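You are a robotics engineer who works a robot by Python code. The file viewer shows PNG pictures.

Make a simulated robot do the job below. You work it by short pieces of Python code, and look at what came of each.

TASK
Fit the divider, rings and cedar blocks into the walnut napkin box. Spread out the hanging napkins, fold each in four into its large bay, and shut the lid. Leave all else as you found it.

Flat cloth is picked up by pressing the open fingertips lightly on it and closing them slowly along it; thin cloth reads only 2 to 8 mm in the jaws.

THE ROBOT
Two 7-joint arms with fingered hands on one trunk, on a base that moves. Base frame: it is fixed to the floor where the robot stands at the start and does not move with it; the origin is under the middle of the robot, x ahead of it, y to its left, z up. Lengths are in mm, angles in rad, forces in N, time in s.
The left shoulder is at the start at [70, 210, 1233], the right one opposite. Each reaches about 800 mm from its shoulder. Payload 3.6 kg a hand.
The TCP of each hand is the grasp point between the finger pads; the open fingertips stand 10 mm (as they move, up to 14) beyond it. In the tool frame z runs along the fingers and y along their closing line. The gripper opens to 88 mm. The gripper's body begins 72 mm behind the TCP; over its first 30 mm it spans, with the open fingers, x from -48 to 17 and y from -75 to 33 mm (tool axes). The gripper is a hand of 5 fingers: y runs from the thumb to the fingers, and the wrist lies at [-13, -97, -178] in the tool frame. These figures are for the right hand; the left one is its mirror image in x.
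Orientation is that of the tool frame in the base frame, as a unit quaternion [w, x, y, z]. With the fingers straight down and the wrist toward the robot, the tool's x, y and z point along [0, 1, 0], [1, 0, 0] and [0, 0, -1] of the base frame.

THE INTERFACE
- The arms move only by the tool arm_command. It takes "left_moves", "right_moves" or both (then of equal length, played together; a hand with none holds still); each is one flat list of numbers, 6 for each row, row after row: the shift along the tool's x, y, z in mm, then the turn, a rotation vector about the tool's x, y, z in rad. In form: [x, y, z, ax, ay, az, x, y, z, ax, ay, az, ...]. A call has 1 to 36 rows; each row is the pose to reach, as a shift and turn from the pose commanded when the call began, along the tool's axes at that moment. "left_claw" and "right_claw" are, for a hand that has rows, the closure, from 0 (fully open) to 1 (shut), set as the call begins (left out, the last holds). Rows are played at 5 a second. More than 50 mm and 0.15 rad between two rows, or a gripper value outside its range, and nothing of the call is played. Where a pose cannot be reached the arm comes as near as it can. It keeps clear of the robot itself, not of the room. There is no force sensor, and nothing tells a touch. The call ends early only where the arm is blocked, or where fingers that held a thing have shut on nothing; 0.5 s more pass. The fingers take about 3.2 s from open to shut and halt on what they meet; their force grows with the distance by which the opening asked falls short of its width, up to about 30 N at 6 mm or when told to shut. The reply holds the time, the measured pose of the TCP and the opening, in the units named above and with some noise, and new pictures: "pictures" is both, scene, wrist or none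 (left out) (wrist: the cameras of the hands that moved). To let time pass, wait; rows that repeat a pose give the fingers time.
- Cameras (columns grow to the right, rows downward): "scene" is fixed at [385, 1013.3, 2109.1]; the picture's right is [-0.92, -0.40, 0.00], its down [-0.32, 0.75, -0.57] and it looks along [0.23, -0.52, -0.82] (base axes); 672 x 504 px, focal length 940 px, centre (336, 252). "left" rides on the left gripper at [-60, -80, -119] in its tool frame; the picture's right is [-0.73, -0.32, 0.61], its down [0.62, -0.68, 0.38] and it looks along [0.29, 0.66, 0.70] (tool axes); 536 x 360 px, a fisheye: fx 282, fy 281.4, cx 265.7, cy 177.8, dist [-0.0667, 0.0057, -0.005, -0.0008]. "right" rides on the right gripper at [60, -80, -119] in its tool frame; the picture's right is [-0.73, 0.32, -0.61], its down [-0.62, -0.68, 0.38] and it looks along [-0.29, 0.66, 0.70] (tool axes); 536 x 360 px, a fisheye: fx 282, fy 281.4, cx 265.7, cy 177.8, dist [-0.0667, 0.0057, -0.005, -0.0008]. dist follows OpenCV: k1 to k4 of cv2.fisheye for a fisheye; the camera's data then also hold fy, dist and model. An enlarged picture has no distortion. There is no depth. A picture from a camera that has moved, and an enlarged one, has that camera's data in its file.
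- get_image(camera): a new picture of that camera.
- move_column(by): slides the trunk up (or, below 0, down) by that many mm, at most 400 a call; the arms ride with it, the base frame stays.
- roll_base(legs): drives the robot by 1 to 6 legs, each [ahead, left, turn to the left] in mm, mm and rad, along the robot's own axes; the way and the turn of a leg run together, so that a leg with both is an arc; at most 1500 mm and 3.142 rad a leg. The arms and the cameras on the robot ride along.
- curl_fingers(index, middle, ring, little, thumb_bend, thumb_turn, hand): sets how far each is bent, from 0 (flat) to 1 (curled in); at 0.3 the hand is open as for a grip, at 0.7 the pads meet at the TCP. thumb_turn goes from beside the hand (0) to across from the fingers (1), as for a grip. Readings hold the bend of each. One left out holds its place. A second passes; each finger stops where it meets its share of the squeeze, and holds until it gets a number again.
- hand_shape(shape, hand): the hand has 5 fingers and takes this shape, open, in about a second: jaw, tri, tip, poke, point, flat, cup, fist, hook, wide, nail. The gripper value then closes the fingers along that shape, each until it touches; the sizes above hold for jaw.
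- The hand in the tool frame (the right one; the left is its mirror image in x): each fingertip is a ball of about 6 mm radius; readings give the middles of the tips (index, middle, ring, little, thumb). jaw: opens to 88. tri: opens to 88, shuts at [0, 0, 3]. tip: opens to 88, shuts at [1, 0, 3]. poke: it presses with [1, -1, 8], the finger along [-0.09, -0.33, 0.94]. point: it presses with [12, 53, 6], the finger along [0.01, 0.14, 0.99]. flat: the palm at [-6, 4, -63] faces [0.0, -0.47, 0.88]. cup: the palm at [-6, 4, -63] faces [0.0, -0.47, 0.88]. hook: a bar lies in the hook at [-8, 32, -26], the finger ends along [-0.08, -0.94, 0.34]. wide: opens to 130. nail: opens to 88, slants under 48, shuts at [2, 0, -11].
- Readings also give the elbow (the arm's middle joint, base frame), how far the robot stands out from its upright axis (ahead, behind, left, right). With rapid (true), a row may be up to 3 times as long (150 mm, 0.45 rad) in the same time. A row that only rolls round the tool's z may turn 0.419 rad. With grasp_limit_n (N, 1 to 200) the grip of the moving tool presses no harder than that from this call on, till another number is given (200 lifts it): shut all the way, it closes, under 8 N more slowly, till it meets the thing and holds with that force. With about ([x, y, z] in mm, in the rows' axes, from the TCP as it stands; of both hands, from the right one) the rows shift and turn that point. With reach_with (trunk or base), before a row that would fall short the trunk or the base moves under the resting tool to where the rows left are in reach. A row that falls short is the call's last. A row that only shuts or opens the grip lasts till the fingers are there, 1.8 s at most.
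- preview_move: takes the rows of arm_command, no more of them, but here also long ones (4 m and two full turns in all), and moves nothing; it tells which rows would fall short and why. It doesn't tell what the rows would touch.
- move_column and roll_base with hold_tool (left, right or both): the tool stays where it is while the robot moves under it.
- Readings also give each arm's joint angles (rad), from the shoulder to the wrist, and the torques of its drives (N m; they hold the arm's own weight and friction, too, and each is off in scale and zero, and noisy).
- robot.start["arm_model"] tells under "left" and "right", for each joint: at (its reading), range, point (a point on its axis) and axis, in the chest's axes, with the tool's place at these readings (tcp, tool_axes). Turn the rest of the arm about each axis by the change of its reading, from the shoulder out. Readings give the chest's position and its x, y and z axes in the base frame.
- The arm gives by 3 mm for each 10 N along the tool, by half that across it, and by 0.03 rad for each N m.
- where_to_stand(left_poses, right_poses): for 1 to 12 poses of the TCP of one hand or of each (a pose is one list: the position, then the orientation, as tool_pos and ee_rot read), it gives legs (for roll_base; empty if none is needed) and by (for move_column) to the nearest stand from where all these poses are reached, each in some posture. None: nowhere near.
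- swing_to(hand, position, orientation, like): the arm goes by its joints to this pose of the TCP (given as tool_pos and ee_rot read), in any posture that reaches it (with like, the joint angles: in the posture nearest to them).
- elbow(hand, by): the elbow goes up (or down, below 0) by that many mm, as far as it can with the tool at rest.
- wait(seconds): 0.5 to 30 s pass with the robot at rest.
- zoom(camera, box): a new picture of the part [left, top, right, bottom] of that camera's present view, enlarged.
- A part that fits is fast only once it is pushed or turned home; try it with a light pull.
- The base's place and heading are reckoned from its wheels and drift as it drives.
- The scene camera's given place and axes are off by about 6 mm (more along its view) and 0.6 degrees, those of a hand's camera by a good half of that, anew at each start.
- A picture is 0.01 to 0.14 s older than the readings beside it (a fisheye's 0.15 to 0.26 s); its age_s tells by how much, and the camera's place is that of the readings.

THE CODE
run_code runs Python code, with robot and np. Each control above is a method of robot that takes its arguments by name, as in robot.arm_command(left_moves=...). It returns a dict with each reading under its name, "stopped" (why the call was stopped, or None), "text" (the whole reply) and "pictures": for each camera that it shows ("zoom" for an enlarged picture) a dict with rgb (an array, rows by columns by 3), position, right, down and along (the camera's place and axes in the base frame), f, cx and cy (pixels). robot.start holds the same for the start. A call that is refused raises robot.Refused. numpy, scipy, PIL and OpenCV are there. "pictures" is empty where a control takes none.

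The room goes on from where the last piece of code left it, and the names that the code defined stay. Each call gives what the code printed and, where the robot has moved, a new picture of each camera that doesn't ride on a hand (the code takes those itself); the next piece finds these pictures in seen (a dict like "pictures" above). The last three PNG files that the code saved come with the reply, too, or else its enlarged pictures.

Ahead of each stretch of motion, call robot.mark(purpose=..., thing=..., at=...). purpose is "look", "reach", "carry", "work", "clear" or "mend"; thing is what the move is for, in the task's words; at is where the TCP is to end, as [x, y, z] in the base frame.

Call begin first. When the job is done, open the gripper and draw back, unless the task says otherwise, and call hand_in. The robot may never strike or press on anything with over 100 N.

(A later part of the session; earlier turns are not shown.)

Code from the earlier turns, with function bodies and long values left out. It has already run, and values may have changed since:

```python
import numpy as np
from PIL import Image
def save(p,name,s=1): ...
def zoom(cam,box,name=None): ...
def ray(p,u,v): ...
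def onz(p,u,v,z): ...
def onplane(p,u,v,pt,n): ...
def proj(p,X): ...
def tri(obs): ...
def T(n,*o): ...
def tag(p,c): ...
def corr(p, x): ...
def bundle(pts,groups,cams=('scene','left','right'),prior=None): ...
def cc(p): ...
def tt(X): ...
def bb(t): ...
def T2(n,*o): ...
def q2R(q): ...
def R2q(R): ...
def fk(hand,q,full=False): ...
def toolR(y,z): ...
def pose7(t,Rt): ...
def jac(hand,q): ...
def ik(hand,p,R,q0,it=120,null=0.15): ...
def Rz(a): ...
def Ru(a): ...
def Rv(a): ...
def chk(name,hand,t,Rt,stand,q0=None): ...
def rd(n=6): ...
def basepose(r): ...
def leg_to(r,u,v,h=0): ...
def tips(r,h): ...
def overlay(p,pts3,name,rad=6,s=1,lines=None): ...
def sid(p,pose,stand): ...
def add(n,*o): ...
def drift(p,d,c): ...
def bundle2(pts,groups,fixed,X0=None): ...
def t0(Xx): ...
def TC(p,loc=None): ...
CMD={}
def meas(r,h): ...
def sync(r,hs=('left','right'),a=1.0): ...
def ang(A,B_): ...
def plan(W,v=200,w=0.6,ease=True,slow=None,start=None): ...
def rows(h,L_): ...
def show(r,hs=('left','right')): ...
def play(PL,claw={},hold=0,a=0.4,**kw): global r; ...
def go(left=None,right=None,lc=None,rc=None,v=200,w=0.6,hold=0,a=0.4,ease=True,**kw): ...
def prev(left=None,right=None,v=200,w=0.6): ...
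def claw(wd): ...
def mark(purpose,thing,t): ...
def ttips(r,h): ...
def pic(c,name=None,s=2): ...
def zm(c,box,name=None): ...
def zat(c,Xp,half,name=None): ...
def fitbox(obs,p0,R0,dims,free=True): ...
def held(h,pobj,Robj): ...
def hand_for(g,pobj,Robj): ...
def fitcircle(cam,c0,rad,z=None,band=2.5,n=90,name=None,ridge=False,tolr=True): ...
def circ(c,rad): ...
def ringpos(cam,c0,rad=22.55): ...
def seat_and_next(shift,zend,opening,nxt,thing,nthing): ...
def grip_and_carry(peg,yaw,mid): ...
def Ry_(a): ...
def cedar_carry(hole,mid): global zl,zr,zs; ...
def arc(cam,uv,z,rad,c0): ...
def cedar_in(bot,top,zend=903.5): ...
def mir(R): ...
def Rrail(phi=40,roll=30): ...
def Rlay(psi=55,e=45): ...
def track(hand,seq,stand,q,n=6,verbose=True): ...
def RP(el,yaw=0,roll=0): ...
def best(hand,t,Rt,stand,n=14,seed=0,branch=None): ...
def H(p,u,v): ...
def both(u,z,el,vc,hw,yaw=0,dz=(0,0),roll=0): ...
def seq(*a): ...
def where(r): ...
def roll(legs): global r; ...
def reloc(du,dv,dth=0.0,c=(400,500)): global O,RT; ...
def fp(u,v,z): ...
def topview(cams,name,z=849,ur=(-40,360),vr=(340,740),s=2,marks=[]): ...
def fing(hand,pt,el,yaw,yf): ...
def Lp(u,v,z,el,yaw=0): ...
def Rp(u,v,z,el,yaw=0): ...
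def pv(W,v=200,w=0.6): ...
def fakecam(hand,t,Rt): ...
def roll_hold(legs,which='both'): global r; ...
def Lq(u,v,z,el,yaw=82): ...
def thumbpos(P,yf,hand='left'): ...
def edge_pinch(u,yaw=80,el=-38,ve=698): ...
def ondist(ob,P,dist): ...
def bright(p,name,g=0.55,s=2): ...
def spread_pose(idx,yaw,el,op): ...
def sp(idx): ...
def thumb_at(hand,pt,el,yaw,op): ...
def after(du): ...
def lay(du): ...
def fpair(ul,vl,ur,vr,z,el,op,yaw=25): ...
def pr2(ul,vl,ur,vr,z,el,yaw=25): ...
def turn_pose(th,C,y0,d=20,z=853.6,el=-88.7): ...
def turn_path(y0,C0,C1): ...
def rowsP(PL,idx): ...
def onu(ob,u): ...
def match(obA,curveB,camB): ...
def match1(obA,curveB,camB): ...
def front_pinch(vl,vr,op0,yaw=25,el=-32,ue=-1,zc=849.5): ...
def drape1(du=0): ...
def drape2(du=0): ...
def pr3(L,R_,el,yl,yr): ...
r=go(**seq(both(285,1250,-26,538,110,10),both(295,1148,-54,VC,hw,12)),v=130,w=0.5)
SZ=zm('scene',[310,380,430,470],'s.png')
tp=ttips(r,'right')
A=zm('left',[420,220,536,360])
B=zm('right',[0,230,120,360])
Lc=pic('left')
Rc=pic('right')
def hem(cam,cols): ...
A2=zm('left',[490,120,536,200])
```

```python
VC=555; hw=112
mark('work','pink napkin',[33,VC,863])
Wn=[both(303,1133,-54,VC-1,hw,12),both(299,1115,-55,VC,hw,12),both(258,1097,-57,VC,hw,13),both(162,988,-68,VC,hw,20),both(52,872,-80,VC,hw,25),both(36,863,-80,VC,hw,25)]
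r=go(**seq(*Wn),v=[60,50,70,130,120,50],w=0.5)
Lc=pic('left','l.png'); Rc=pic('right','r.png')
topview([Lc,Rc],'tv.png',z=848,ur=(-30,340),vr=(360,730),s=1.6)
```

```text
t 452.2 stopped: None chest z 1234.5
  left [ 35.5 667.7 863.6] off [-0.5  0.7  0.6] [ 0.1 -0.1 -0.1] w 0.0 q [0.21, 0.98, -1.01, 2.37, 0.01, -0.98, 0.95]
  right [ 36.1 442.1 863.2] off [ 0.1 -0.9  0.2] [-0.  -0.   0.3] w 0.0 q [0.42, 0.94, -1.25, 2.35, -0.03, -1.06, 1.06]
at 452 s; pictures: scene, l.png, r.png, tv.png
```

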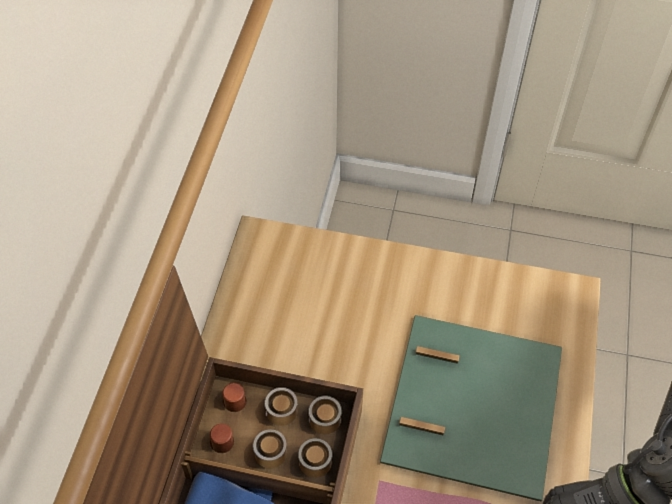

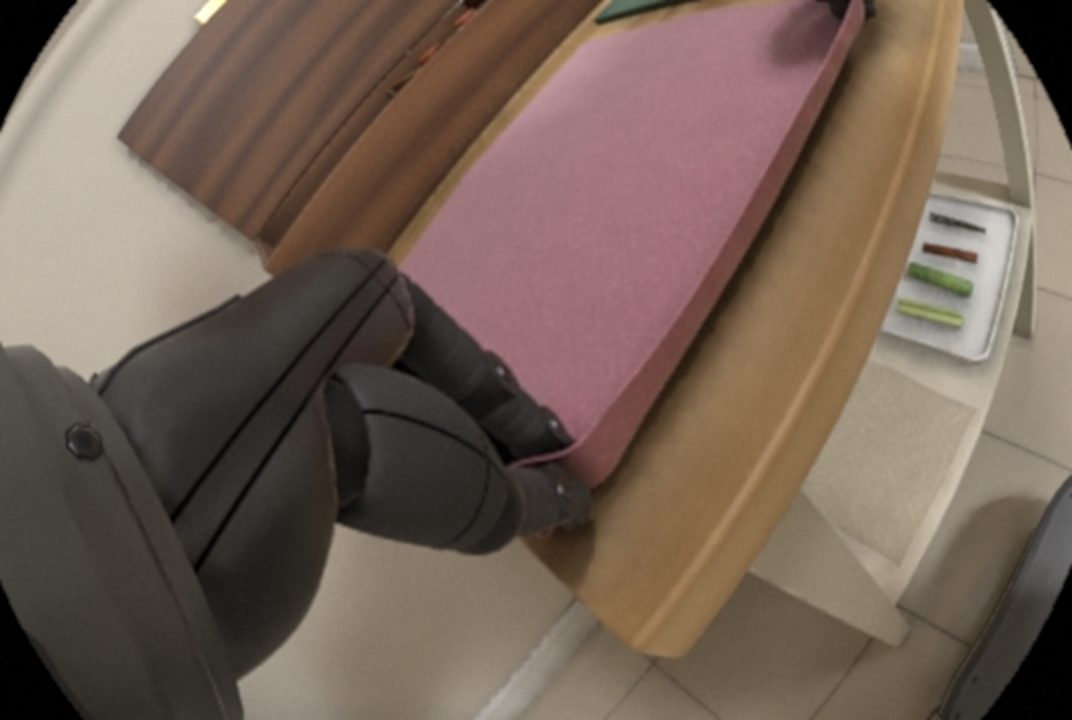

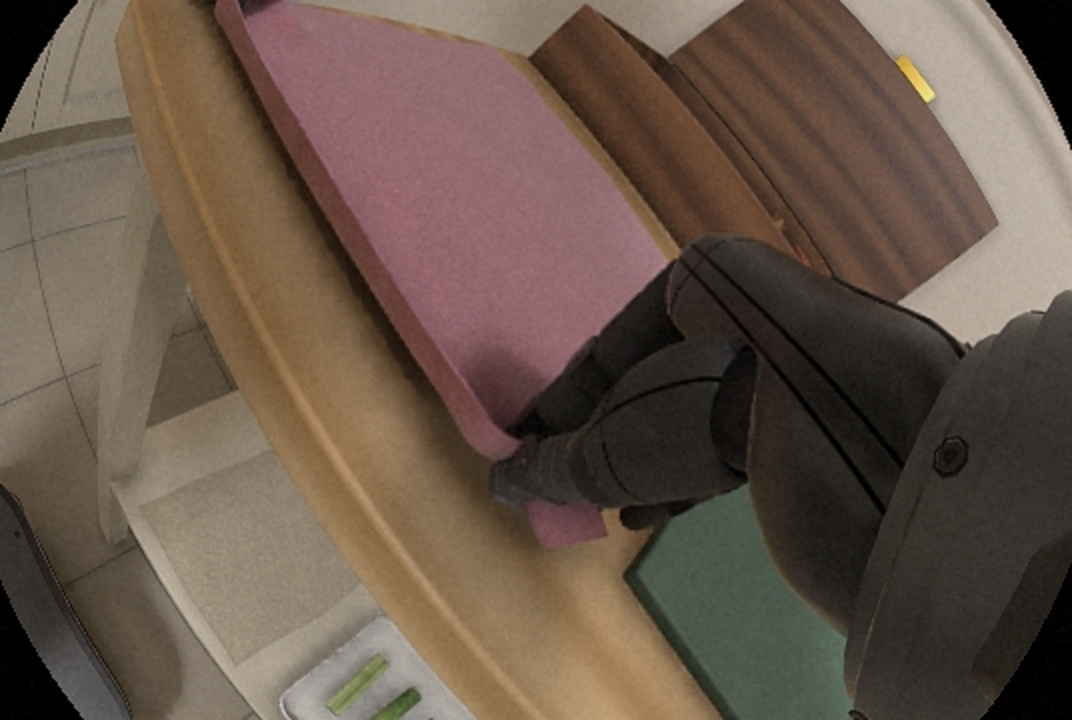

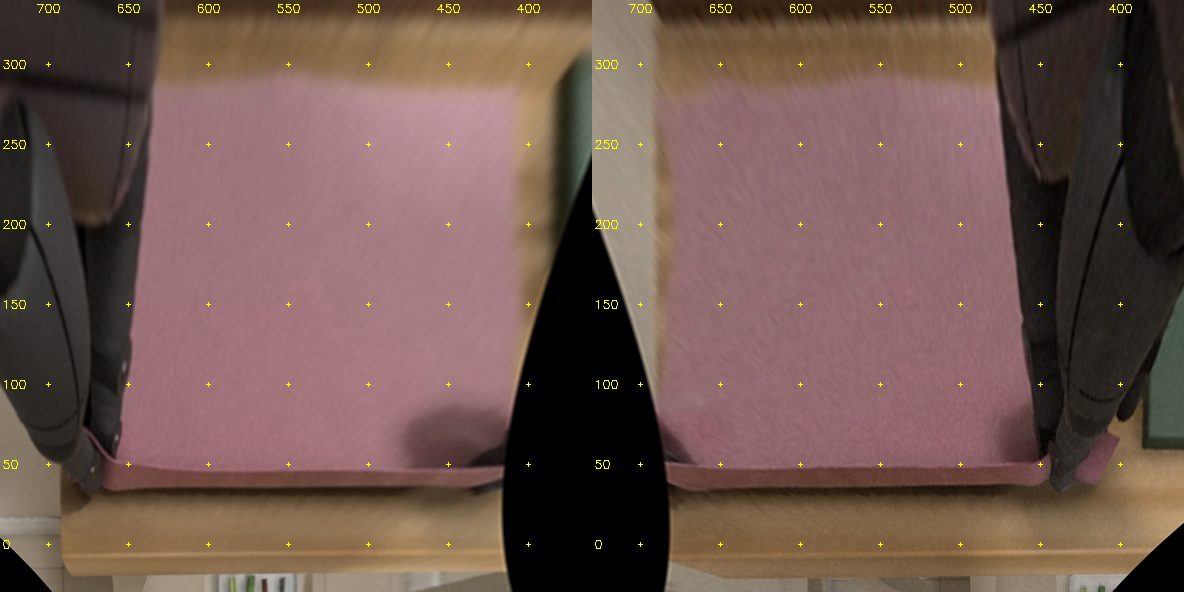

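```python
reloc(-2,-3); VC=558
mark('clear','pink napkin',[8,VC,897])
Wn=[both(37.5,863.5,-80,VC,hw,25),both(8,866,-78,VC,hw+3,25),both(4,878,-75,VC,hw+5,25),both(8,897,-72,VC,hw+6,25)]
r=go(**seq(*Wn),lc=claw(30),rc=claw(30),v=[0.8,35,40,50],w=0.5)
Lc=pic('left','l.png'); Rc=pic('right','r.png')
topview([Lc,Rc],'tv.png',z=848,ur=(-30,340),vr=(360,730),s=1.8)
```

```text
t 457.3 stopped: None chest z 1234.8
  left [  7.9 676.3 893.9] off [-0.1  0.3 -3.1] [-0.   0.4 -0. ] w 30.1 q [0.03, 1.09, -0.96, 2.51, -0.25, -0.92, 1.1]
  right [  8.6 439.  895.7] off [ 0.6 -1.  -1.3] [-0.  -0.   0.1] w 29.7 q [0.3, 1.04, -1.26, 2.5, -0.3, -1.04, 1.19]
at 457 s; pictures: scene, l.png, r.png, tv.png
```

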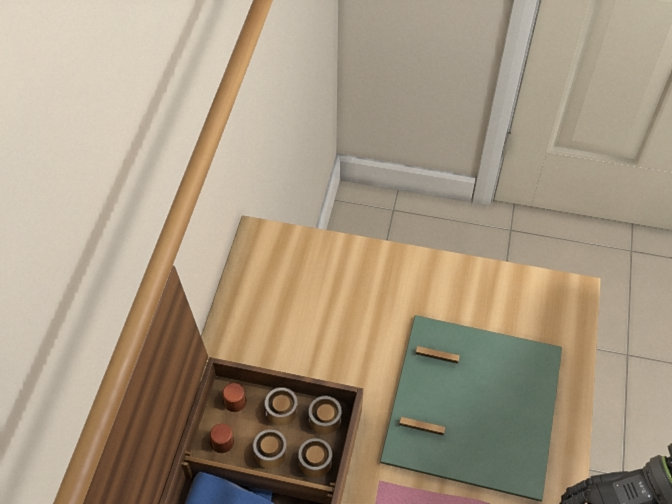

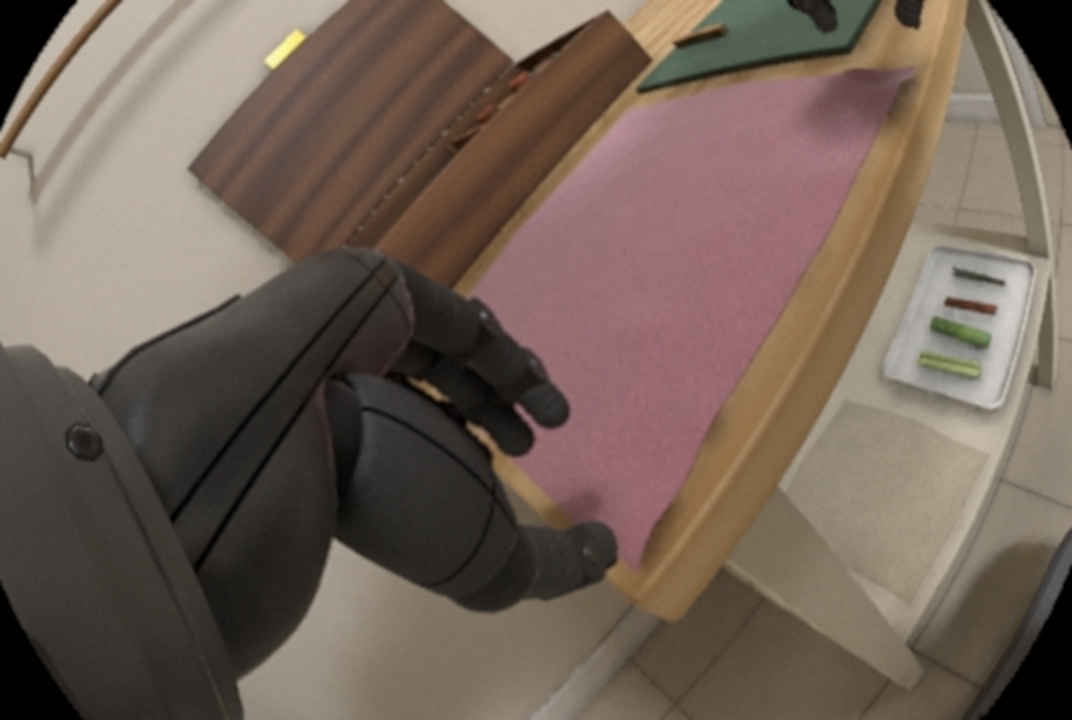

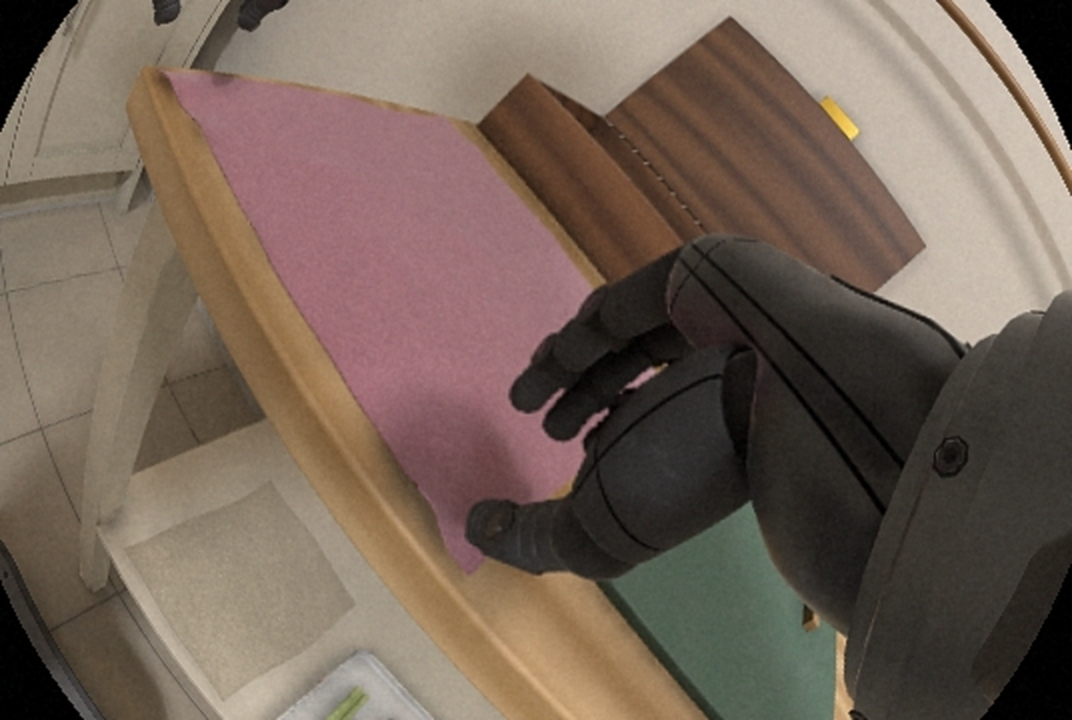

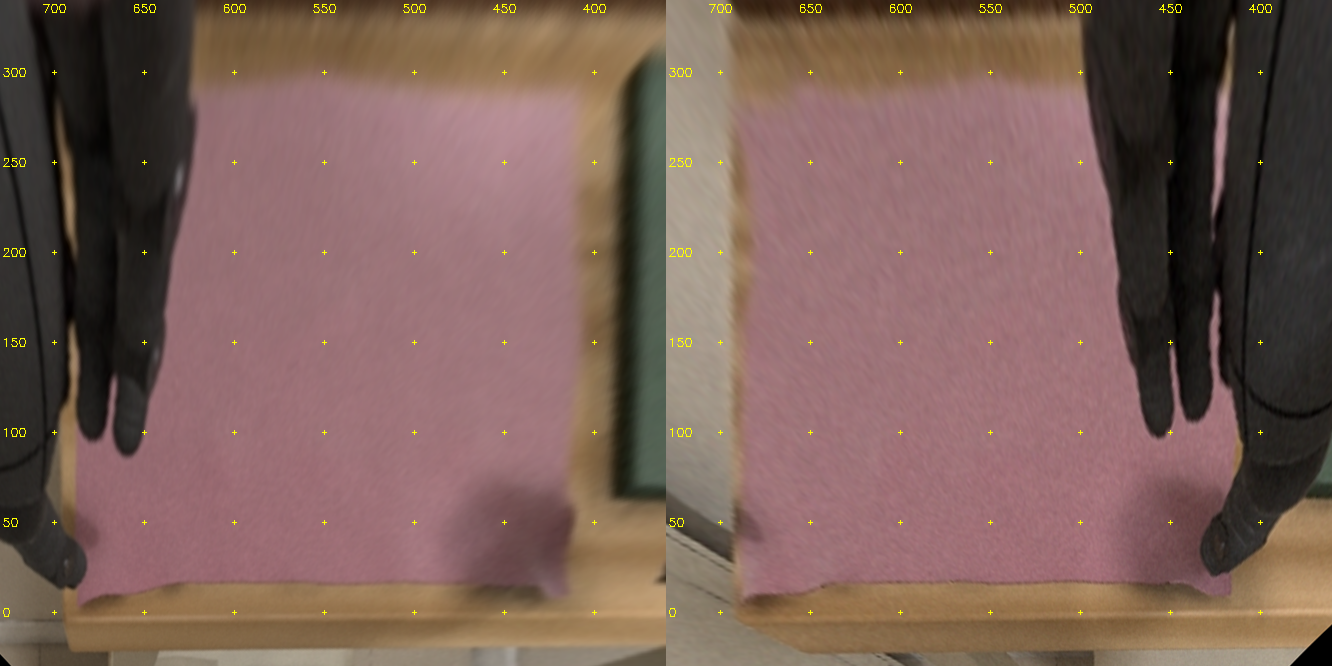

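```python
sync(r); op=62
Wp=[fpair(42,660,46,444,885,-72,op),fpair(44,658,48,445,872,-72,op),fpair(44,658,48,445,858,-71,op),fpair(44,658,48,445,853.3,-70,op)]
Wd=[fpair(36,658,39,445,853.3,-65,op),fpair(21,658,22,445,853.3,-48,op),fpair(9,658,9,445,853.3,-32,op)]
for P in Wp+Wd: print(np.round(P[0][0]),np.round(thumbpos(P[0],op/2+6)),np.round(P[1][0]),np.round(thumbpos(P[1],op/2+6)))
g=pv(seq(*(Wp+Wd)),v=60); print(g)
if 'every row' in g[1][0]:
    robot.wait(seconds=1.0)
    mark('reach','pink napkin',[-8,551,857])
    r=go(**seq(*Wp),lc=claw(op),rc=claw(op),v=[22,25,40,20],w=0.5,a=0)
    print(ttips(r,'left')[[0,1,4]],ttips(r,'right')[[0,1,4]])
    if not r['stopped']:
        r=go(**seq(*Wd),v=50,w=0.45,a=0)
        print(ttips(r,'left')[[0,1,4]],ttips(r,'right')[[0,1,4]])
    Lc=pic('left','l.png'); Rc=pic('right','r.png'); S=zm('scene',[360,440,600,504],'s.png')
```

```text
[  8. 673. 876.] [-23. 688. 862.] [ 12. 431. 876.] [-19. 416. 862.]
[ 10. 671. 863.] [-21. 686. 849.] [ 14. 432. 863.] [-17. 417. 849.]
[ 11. 671. 849.] [-21. 686. 834.] [ 15. 432. 849.] [-17. 417. 834.]
[ 11. 671. 843.] [-21. 686. 828.] [ 15. 432. 843.] [-17. 417. 828.]
[  4. 671. 840.] [-26. 685. 822.] [  7. 432. 840.] [-23. 418. 822.]
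[ -7. 669. 831.] [-30. 680. 803.] [ -6. 434. 831.] [-29. 423. 803.]
[-12. 666. 824.] [-28. 673. 790.] [-12. 437. 824.] [-28. 430. 790.]
(13, ['every row is in reach'])
t 462.4 stopped: None chest z 1234.4
  left [  9.9 671.3 844.8] off [-0.8 -0.1  1.3] [ 0.3 -0.4 -0.1] w 62.7 q [-0.04, 1.01, -0.99, 2.34, -0.46, -0.79, 1.18]
  right [ 13.7 431.9 845. ] off [-1.   0.2  1.5] [ 0.2 -0.3  0.2] w 62.5 q [0.2, 1.02, -1.25, 2.33, -0.5, -0.87, 1.31]
[[ 40.4 651.4 853. ]
 [ 46.6 663.3 855.4]
 [-21.4 686.3 829.9]] [[ 43.6 452.2 854.7]
 [ 50.7 439.5 855.3]
 [-17.7 417.9 830.1]]
t 465.1 stopped: None chest z 1234.5
  left [-12.7 665.8 824.5] off [-0.8  0.2  1. ] [ 0.3 -0.4  0.1] w 61.4 q [-0.29, 0.83, -0.98, 1.86, -2.08, -0.9, 2.41]
  right [-12.8 437.4 824.8] off [-0.9 -0.   1.3] [-0.2 -0.2 -0. ] w 60.5 q [-0.06, 0.87, -1.28, 1.87, -1.9, -1.03, 2.3]
[[  5.5 651.6 855.5]
 [ 11.4 664.6 854.5]
 [-29.  673.9 791.3]] [[  5.1 451.4 855.1]
 [ 10.3 438.8 854.9]
 [-29.4 430.3 792. ]]
at 465 s; pictures: scene, l.png, r.png, s.png
```

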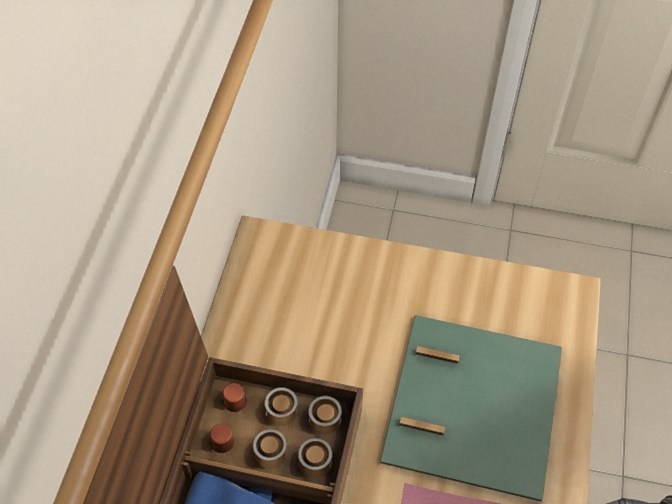

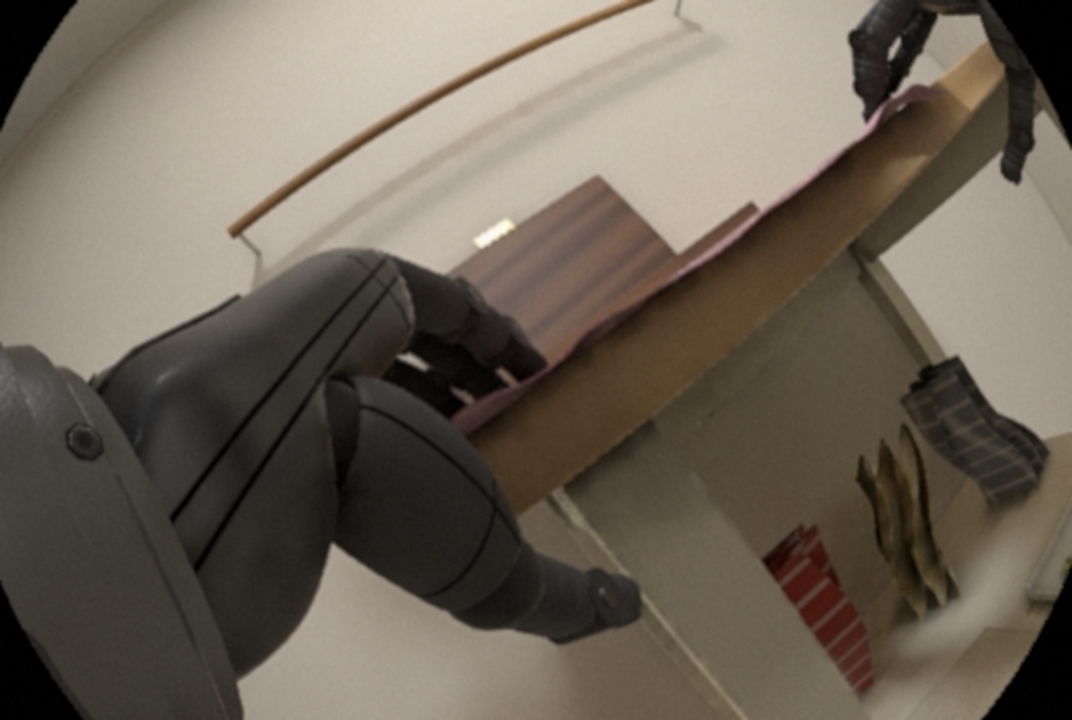

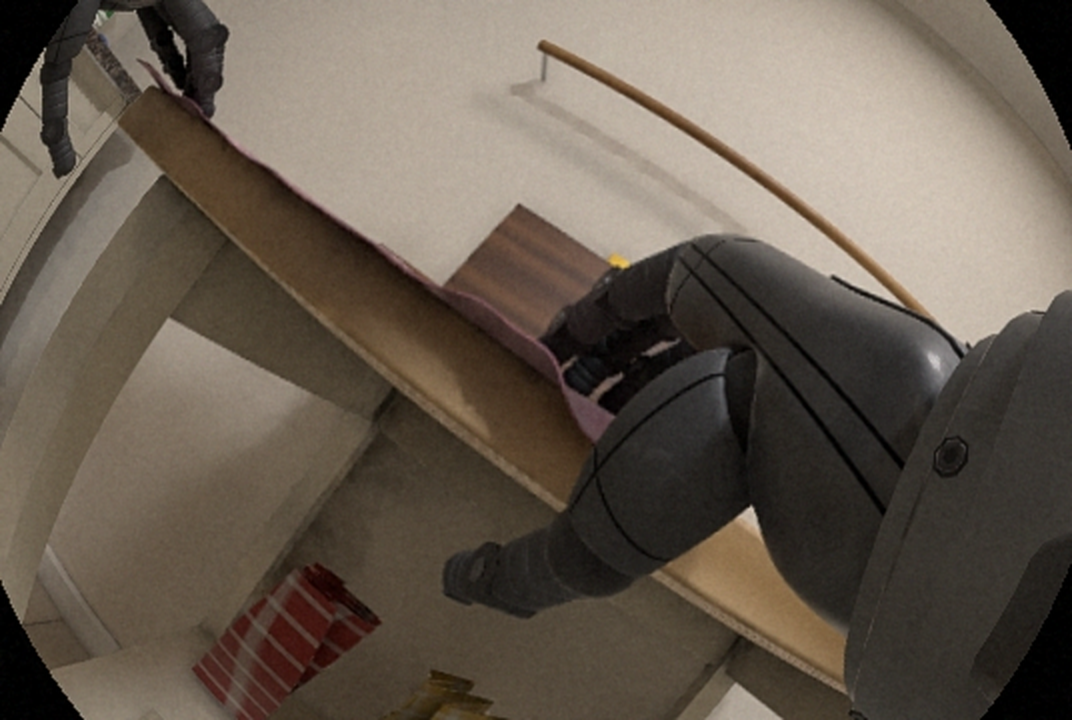

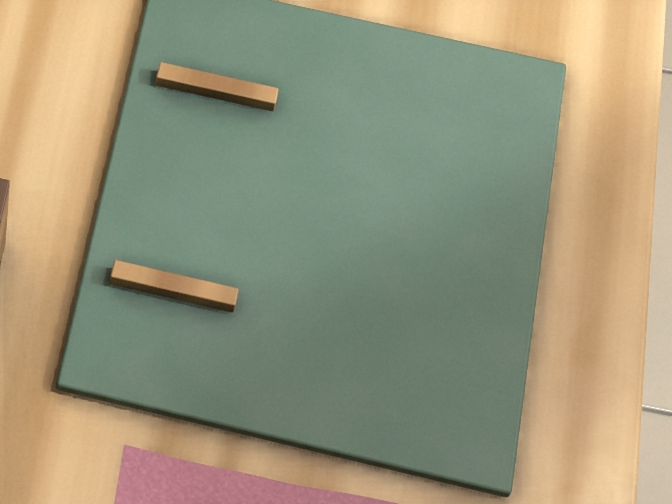

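```python
fr=onz(S,125,446,849); print('far right corner',fr,'mat corner',onz(S,58,385,855))
r=play({h:[(CMD[h][0]+[0,0,6],CMD[h][1])] for h in CMD},a=0)
PLp=front_pinch(665,438,op)
r=play(PLp,{'left':1.0,'right':1.0},grasp_limit_n=10,a=0)
print(r['left_fingertips'],r['right_fingertips'])
A=zat('left',CMD['left'][0],60); B=zat('right',CMD['right'][0],60)
Image.fromarray(np.hstack([A['rgb'],B['rgb']]).astype(np.uint8)).save('m.png')
```

```text
far right corner [252.2 407.3 849. ] mat corner [290.5 385.1 855. ]
t 466.6 stopped: None chest z 1234.4
  left [-11.3 665.2 829.4] off [ 0.6 -0.4 -0.1] [ 0.5 -0.1  0.2] w 62.5 q [-0.3, 0.84, -0.98, 1.89, -2.06, -0.88, 2.4]
  right [-12.4 437.6 829.8] off [-0.5  0.1  0.3] [-0.2 -0.   0. ] w 60.9 q [-0.07, 0.88, -1.28, 1.89, -1.89, -1.02, 2.29]
t 469.8 stopped: None chest z 1234.5
  left [ -7.2 664.3 856.8] off [ 0.5 -0.1 -0.3] [ 0.5 -0.1  0.2] w 3.1 q [-0.32, 0.88, -0.94, 2.0, -1.99, -0.84, 2.32]
  right [ -8.8 438.2 857.9] off [-1.1 -0.4  0.8] [-0.2 -0.   0. ] w 0.0 q [-0.08, 0.93, -1.25, 2.01, -1.84, -0.99, 2.21]
[[-5.1, -0.4, 2.8], [8.7, 0.3, 2.2], [22.6, -0.9, 1.3], [36.5, -0.1, -10.1], [0.2, -13.0, 1.8]] [[5.4, 1.3, 2.3], [-9.9, 2.1, 5.1], [-23.1, -0.8, 0.3], [-35.8, -0.5, -10.5], [-0.3, -8.8, 2.9]]
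at 470 s; pictures: scene, m.png
```

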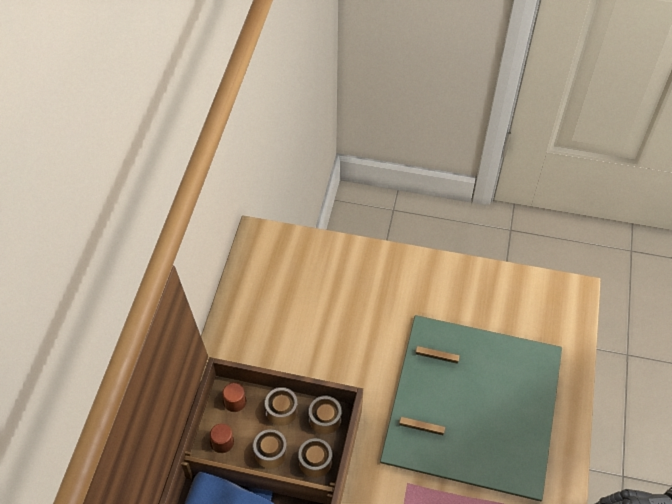

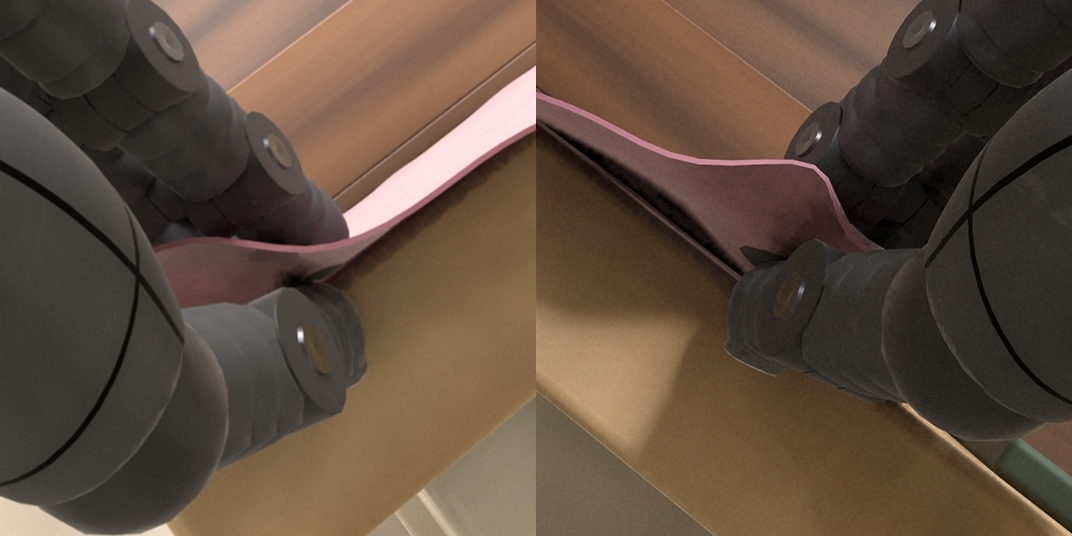

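```python
mark('work','pink napkin',[228,551,866])
r=go(**seq(pr2(-10,665,-10,438,860,-33),pr2(-5,665,-5,438,880,-37)),lc=1.0,rc=1.0,v=[15,50],w=0.45,grasp_limit_n=10)
print(r['left_fingertips'],r['right_fingertips'])
A=zat('left',CMD['left'][0],60); B=zat('right',CMD['right'][0],60)
Image.fromarray(np.hstack([A['rgb'],B['rgb']]).astype(np.uint8)).save('m.png')
```

```text
t 471.8 stopped: None chest z 1234.4
  left [ -4.3 664.5 879.2] off [ 0.7 -0.5 -0.8] [-0.  -0.4  0.3] w 0.0 q [-0.37, 0.93, -0.87, 2.15, -1.8, -0.74, 2.14]
  right [ -5.8 438.3 880.2] off [-0.8  0.3  0.2] [ 0.1 -0.2 -0.1] w 0.0 q [-0.09, 0.99, -1.21, 2.16, -1.66, -0.91, 2.06]
[[-2.5, -0.8, 2.0], [8.4, -3.3, 3.4], [22.6, -1.6, 1.1], [36.5, -0.1, -10.1], [0.5, -9.0, 1.2]] [[5.4, 1.3, 2.3], [-9.5, 2.4, 4.9], [-23.1, -0.8, 0.3], [-35.8, -0.5, -10.5], [-0.3, -8.8, 2.9]]
at 472 s; pictures: scene, m.png
```

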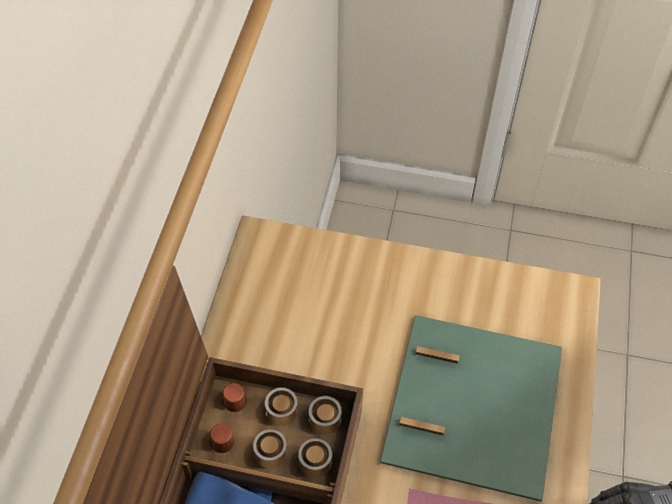

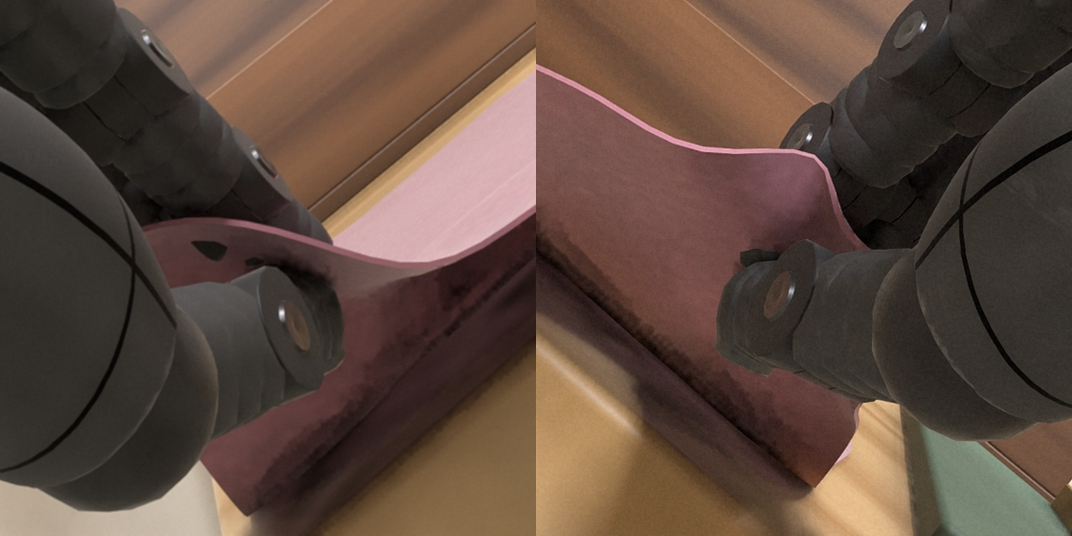

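```python
S=zm('scene',[360,440,600,504]); im=np.asarray(S['rgb']).astype(float); m=(im[...,0]>im[...,1]*1.25)&(im[...,2]>im[...,1]*1.02); m[:420]=False
ys,xs=np.where(m); i=np.argmin(xs+ys*1.0); fr=onz(S,xs[i],ys[i],849); print(xs[i],ys[i],fr)
ue=fr[0]-27
F=[pr2(45,665,46,437,920,-48),pr2(118,665,120,434,940,-62),pr2(186,666,188,431,904,-80),pr2(ue,666,ue,429,866,-88)]
r=go(**seq(*F),v=[90,100,90,60],w=0.45)
Lc=pic('left','l.png'); Rc=pic('right','r.png')
topview([Lc,Rc],'tv.png',z=849,ur=(80,340),vr=(360,730),s=1.8)
```

```text
139 462 [244. 414. 849.]
t 476.1 stopped: None chest z 1235.4
  left [217.9 664.3 866.4] off [ 0.9 -1.7  0.4] [ 0.1  0.3 -0.2] w 0.0 q [0.77, 0.7, -1.11, 1.74, 0.62, -0.96, 0.58]
  right [217.2 429.8 865.9] off [ 0.2  0.8 -0.1] [-0.1  0.3  0.1] w 0.0 q [0.91, 0.73, -1.31, 1.74, 0.64, -0.9, 0.7]
at 476 s; pictures: scene, l.png, r.png, tv.png
```

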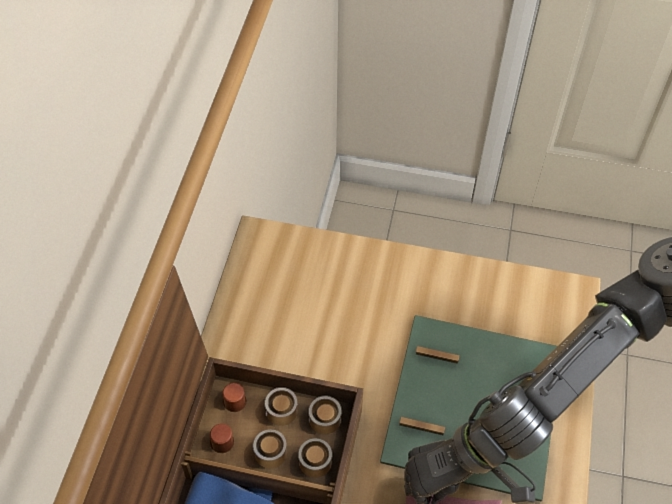

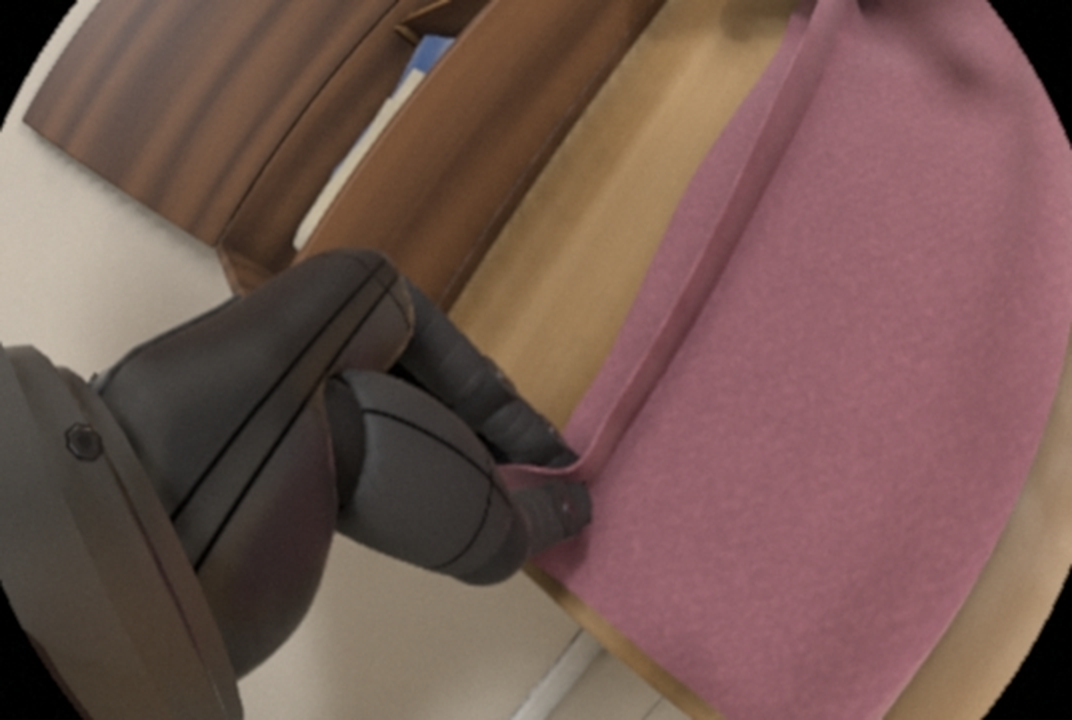

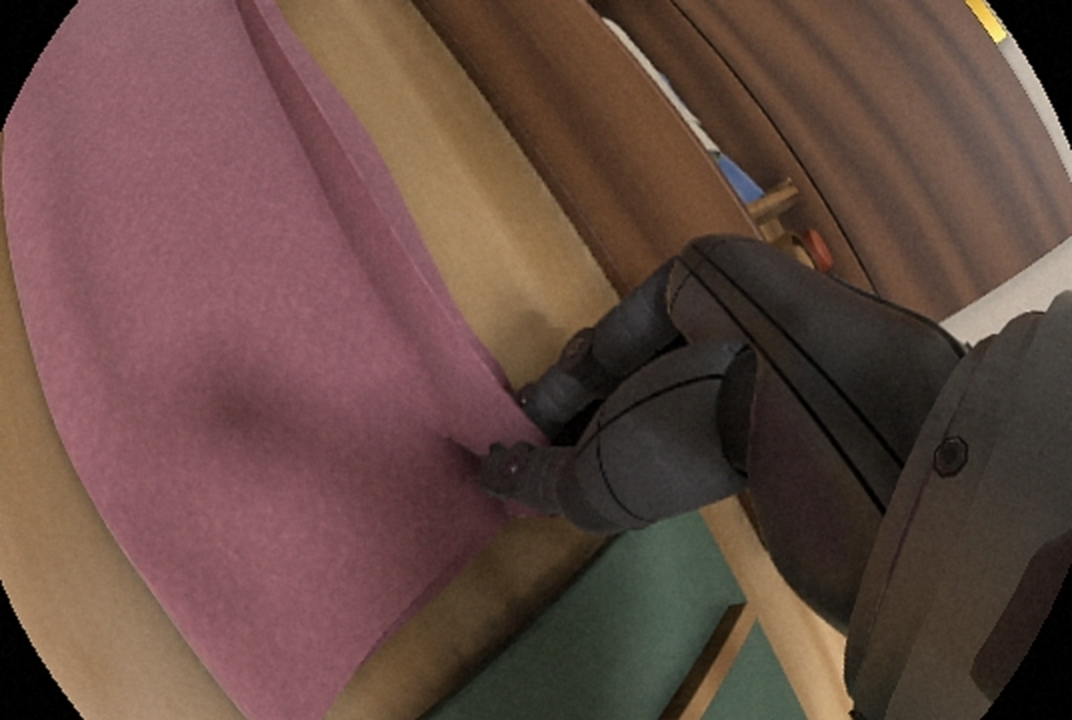

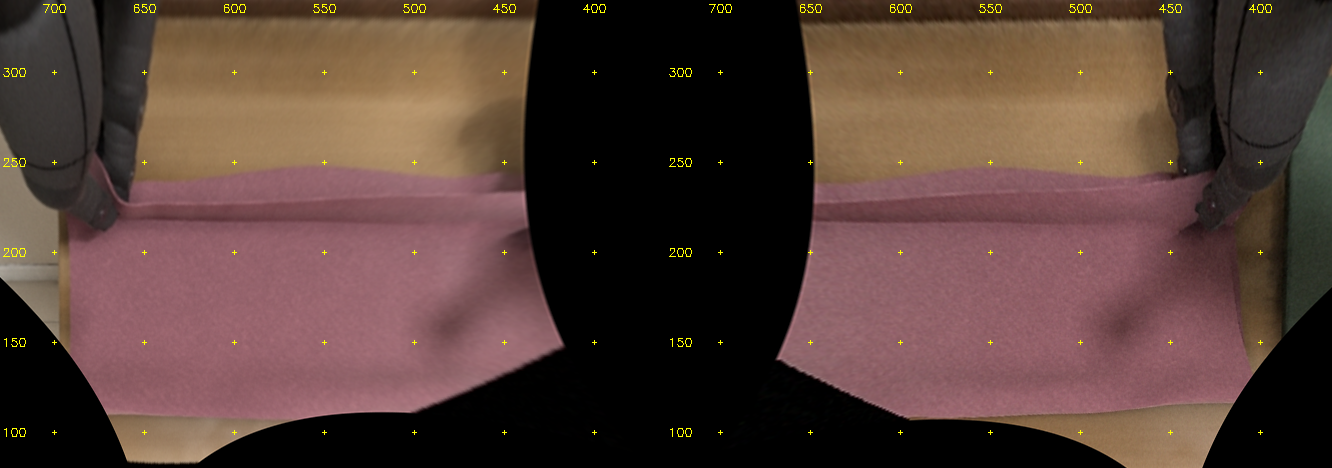

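```python
mark('clear','pink napkin',[234,547,945])
F3=[pr2(218,665,218,429.5,866,-88),pr2(249,667,249,428,869,-88),pr2(253,667,253,428,895,-86),pr2(232,670,232,426,945,-82)]
r=go(**seq(*F3),lc=claw(34),rc=claw(34),v=[1.3,40,60,100],w=0.45)
Lc=pic('left','l.png'); Rc=pic('right','r.png')
topview([Lc,Rc],'tv.png',z=850,ur=(80,340),vr=(360,730),s=1.8)
```

```text
t 480.5 stopped: None chest z 1233.6
  left [232.3 669.5 943.7] off [ 0.3 -0.5 -1.3] [ 0.3  0.1 -0.1] w 33.7 q [0.85, 0.77, -1.05, 1.87, 0.67, -1.01, 0.6]
  right [231.8 425.8 944.3] off [-0.2 -0.2 -0.7] [-0.  0.  0.] w 32.8 q [1.0, 0.81, -1.25, 1.87, 0.68, -0.94, 0.73]
at 481 s; pictures: scene, l.png, r.png, tv.png
```

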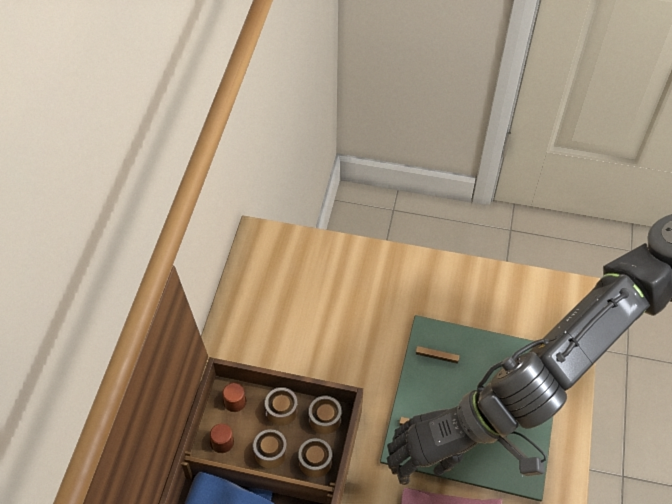

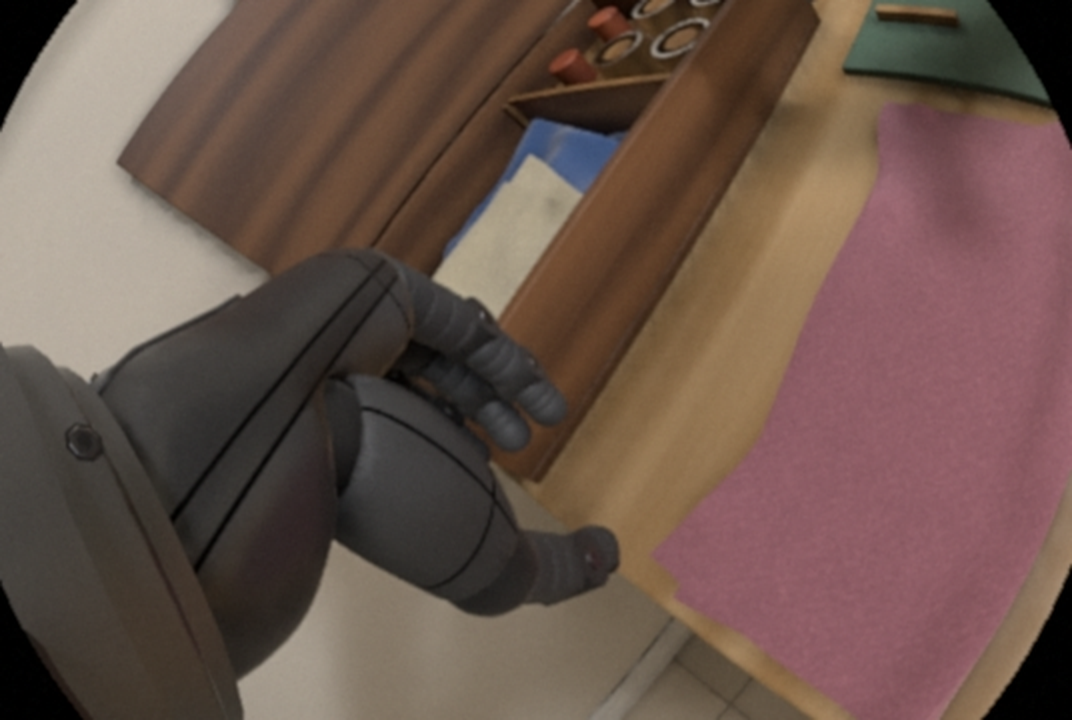

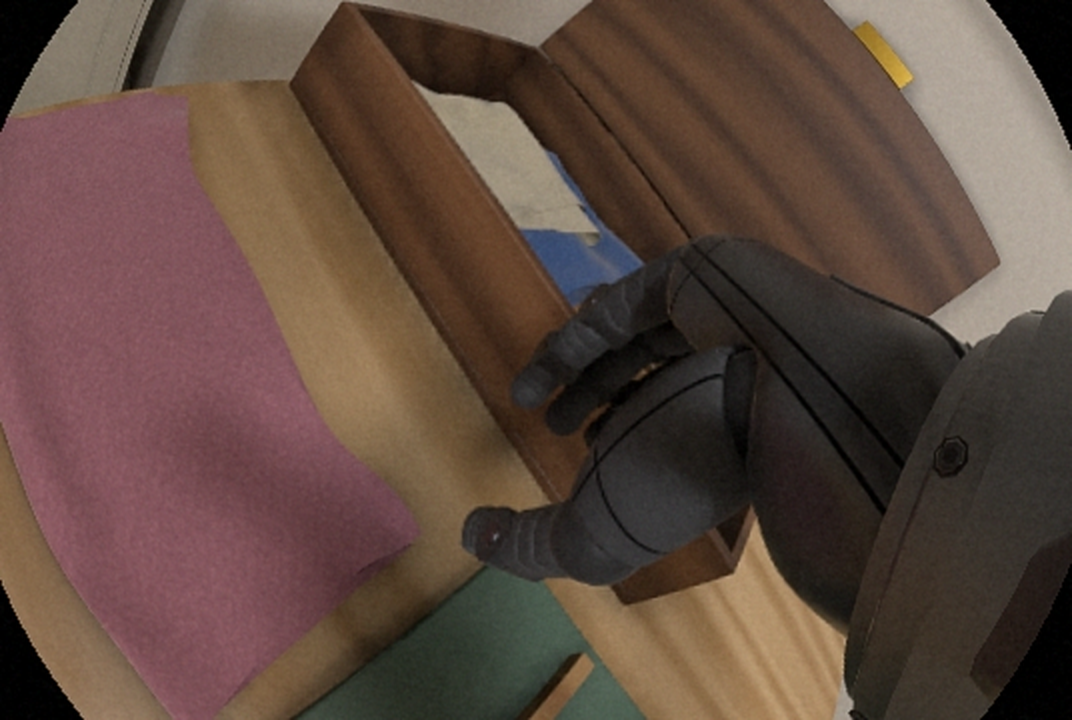

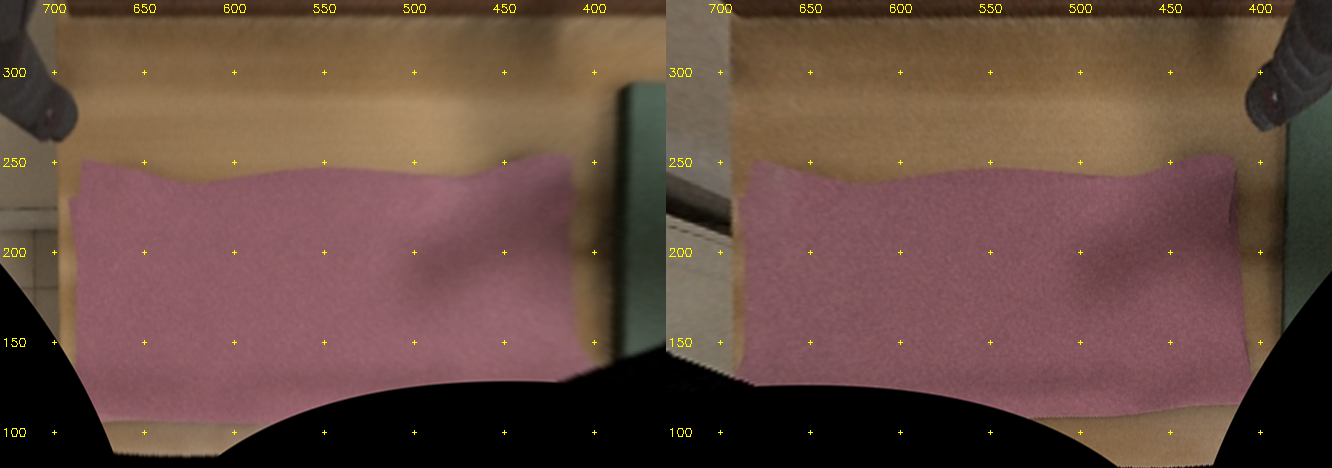

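```python
C0=np.array([177,550.]); C1=np.array([102,552.]); y0=105
def turn_path(y0,C0,C1,tot=95): return [turn_pose(th*tot/90,C0+(C1-C0)*s+[0,6*np.sin(np.pi*s**0.7)],y0,z=854.2) for th,s in ((11,.12),(25,.28),(45,.5),(68,.76),(90,1))]
T0=turn_pose(0,C0,y0,z=854.2); Wt=[(T0[0]+[25,-45,75],RP(-86,y0-32)),(T0[0]+[0,0,28],T0[1]),(T0[0]+[0,0,5],T0[1]),T0]
TP=turn_path(y0,C0,C1)
g=pv({'right':Wt+TP},v=120); print(g)
if 'every row' in g[1][0]:
    mark('work','pink napkin',TP[-1][0])
    r=go(right=Wt,rc=0.0,v=[120,90,50,20],w=0.6,a=0); print(ttips(r,'right')[[0,1,2,4]])
    if not r['stopped']:
        r=go(right=TP,v=80,w=0.45,a=0); print(ttips(r,'right')[[0,1,2,4]])
    Lc=pic('left','l.png'); Rc=pic('right','r.png')
    topview([Lc,Rc],'tv.png',z=850,ur=(-50,340),vr=(380,730),s=1.8)
```

```text
(32, ['every row is in reach'])
t 484.8 stopped: None chest z 1234.7
  right [175.6 530.9 858.2] off [0.6 0.9 2.6] [-0.1 -0.1  0.1] w 87.8 q [1.06, 0.41, -1.39, 1.26, 1.76, -1.08, -1.2]
[[158.2 577.2 857.9]
 [171.7 581.5 856.2]
 [184.3 586.4 859.8]
 [188.6 482.5 856.2]]
t 489.6 stopped: None chest z 1233.8
  right [ 82.5 556.1 858.1] off [0.2 0.4 2.5] [-0.   0.1  0. ] w 77.7 q [1.16, 0.39, -1.86, 2.03, 0.34, -1.42, 1.7]
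[[130.1 569.4 857.9]
 [132.2 556.  856.1]
 [137.  542.6 859.7]
 [ 37.  548.6 855.9]]
at 490 s; pictures: scene, l.png, r.png, tv.png
```

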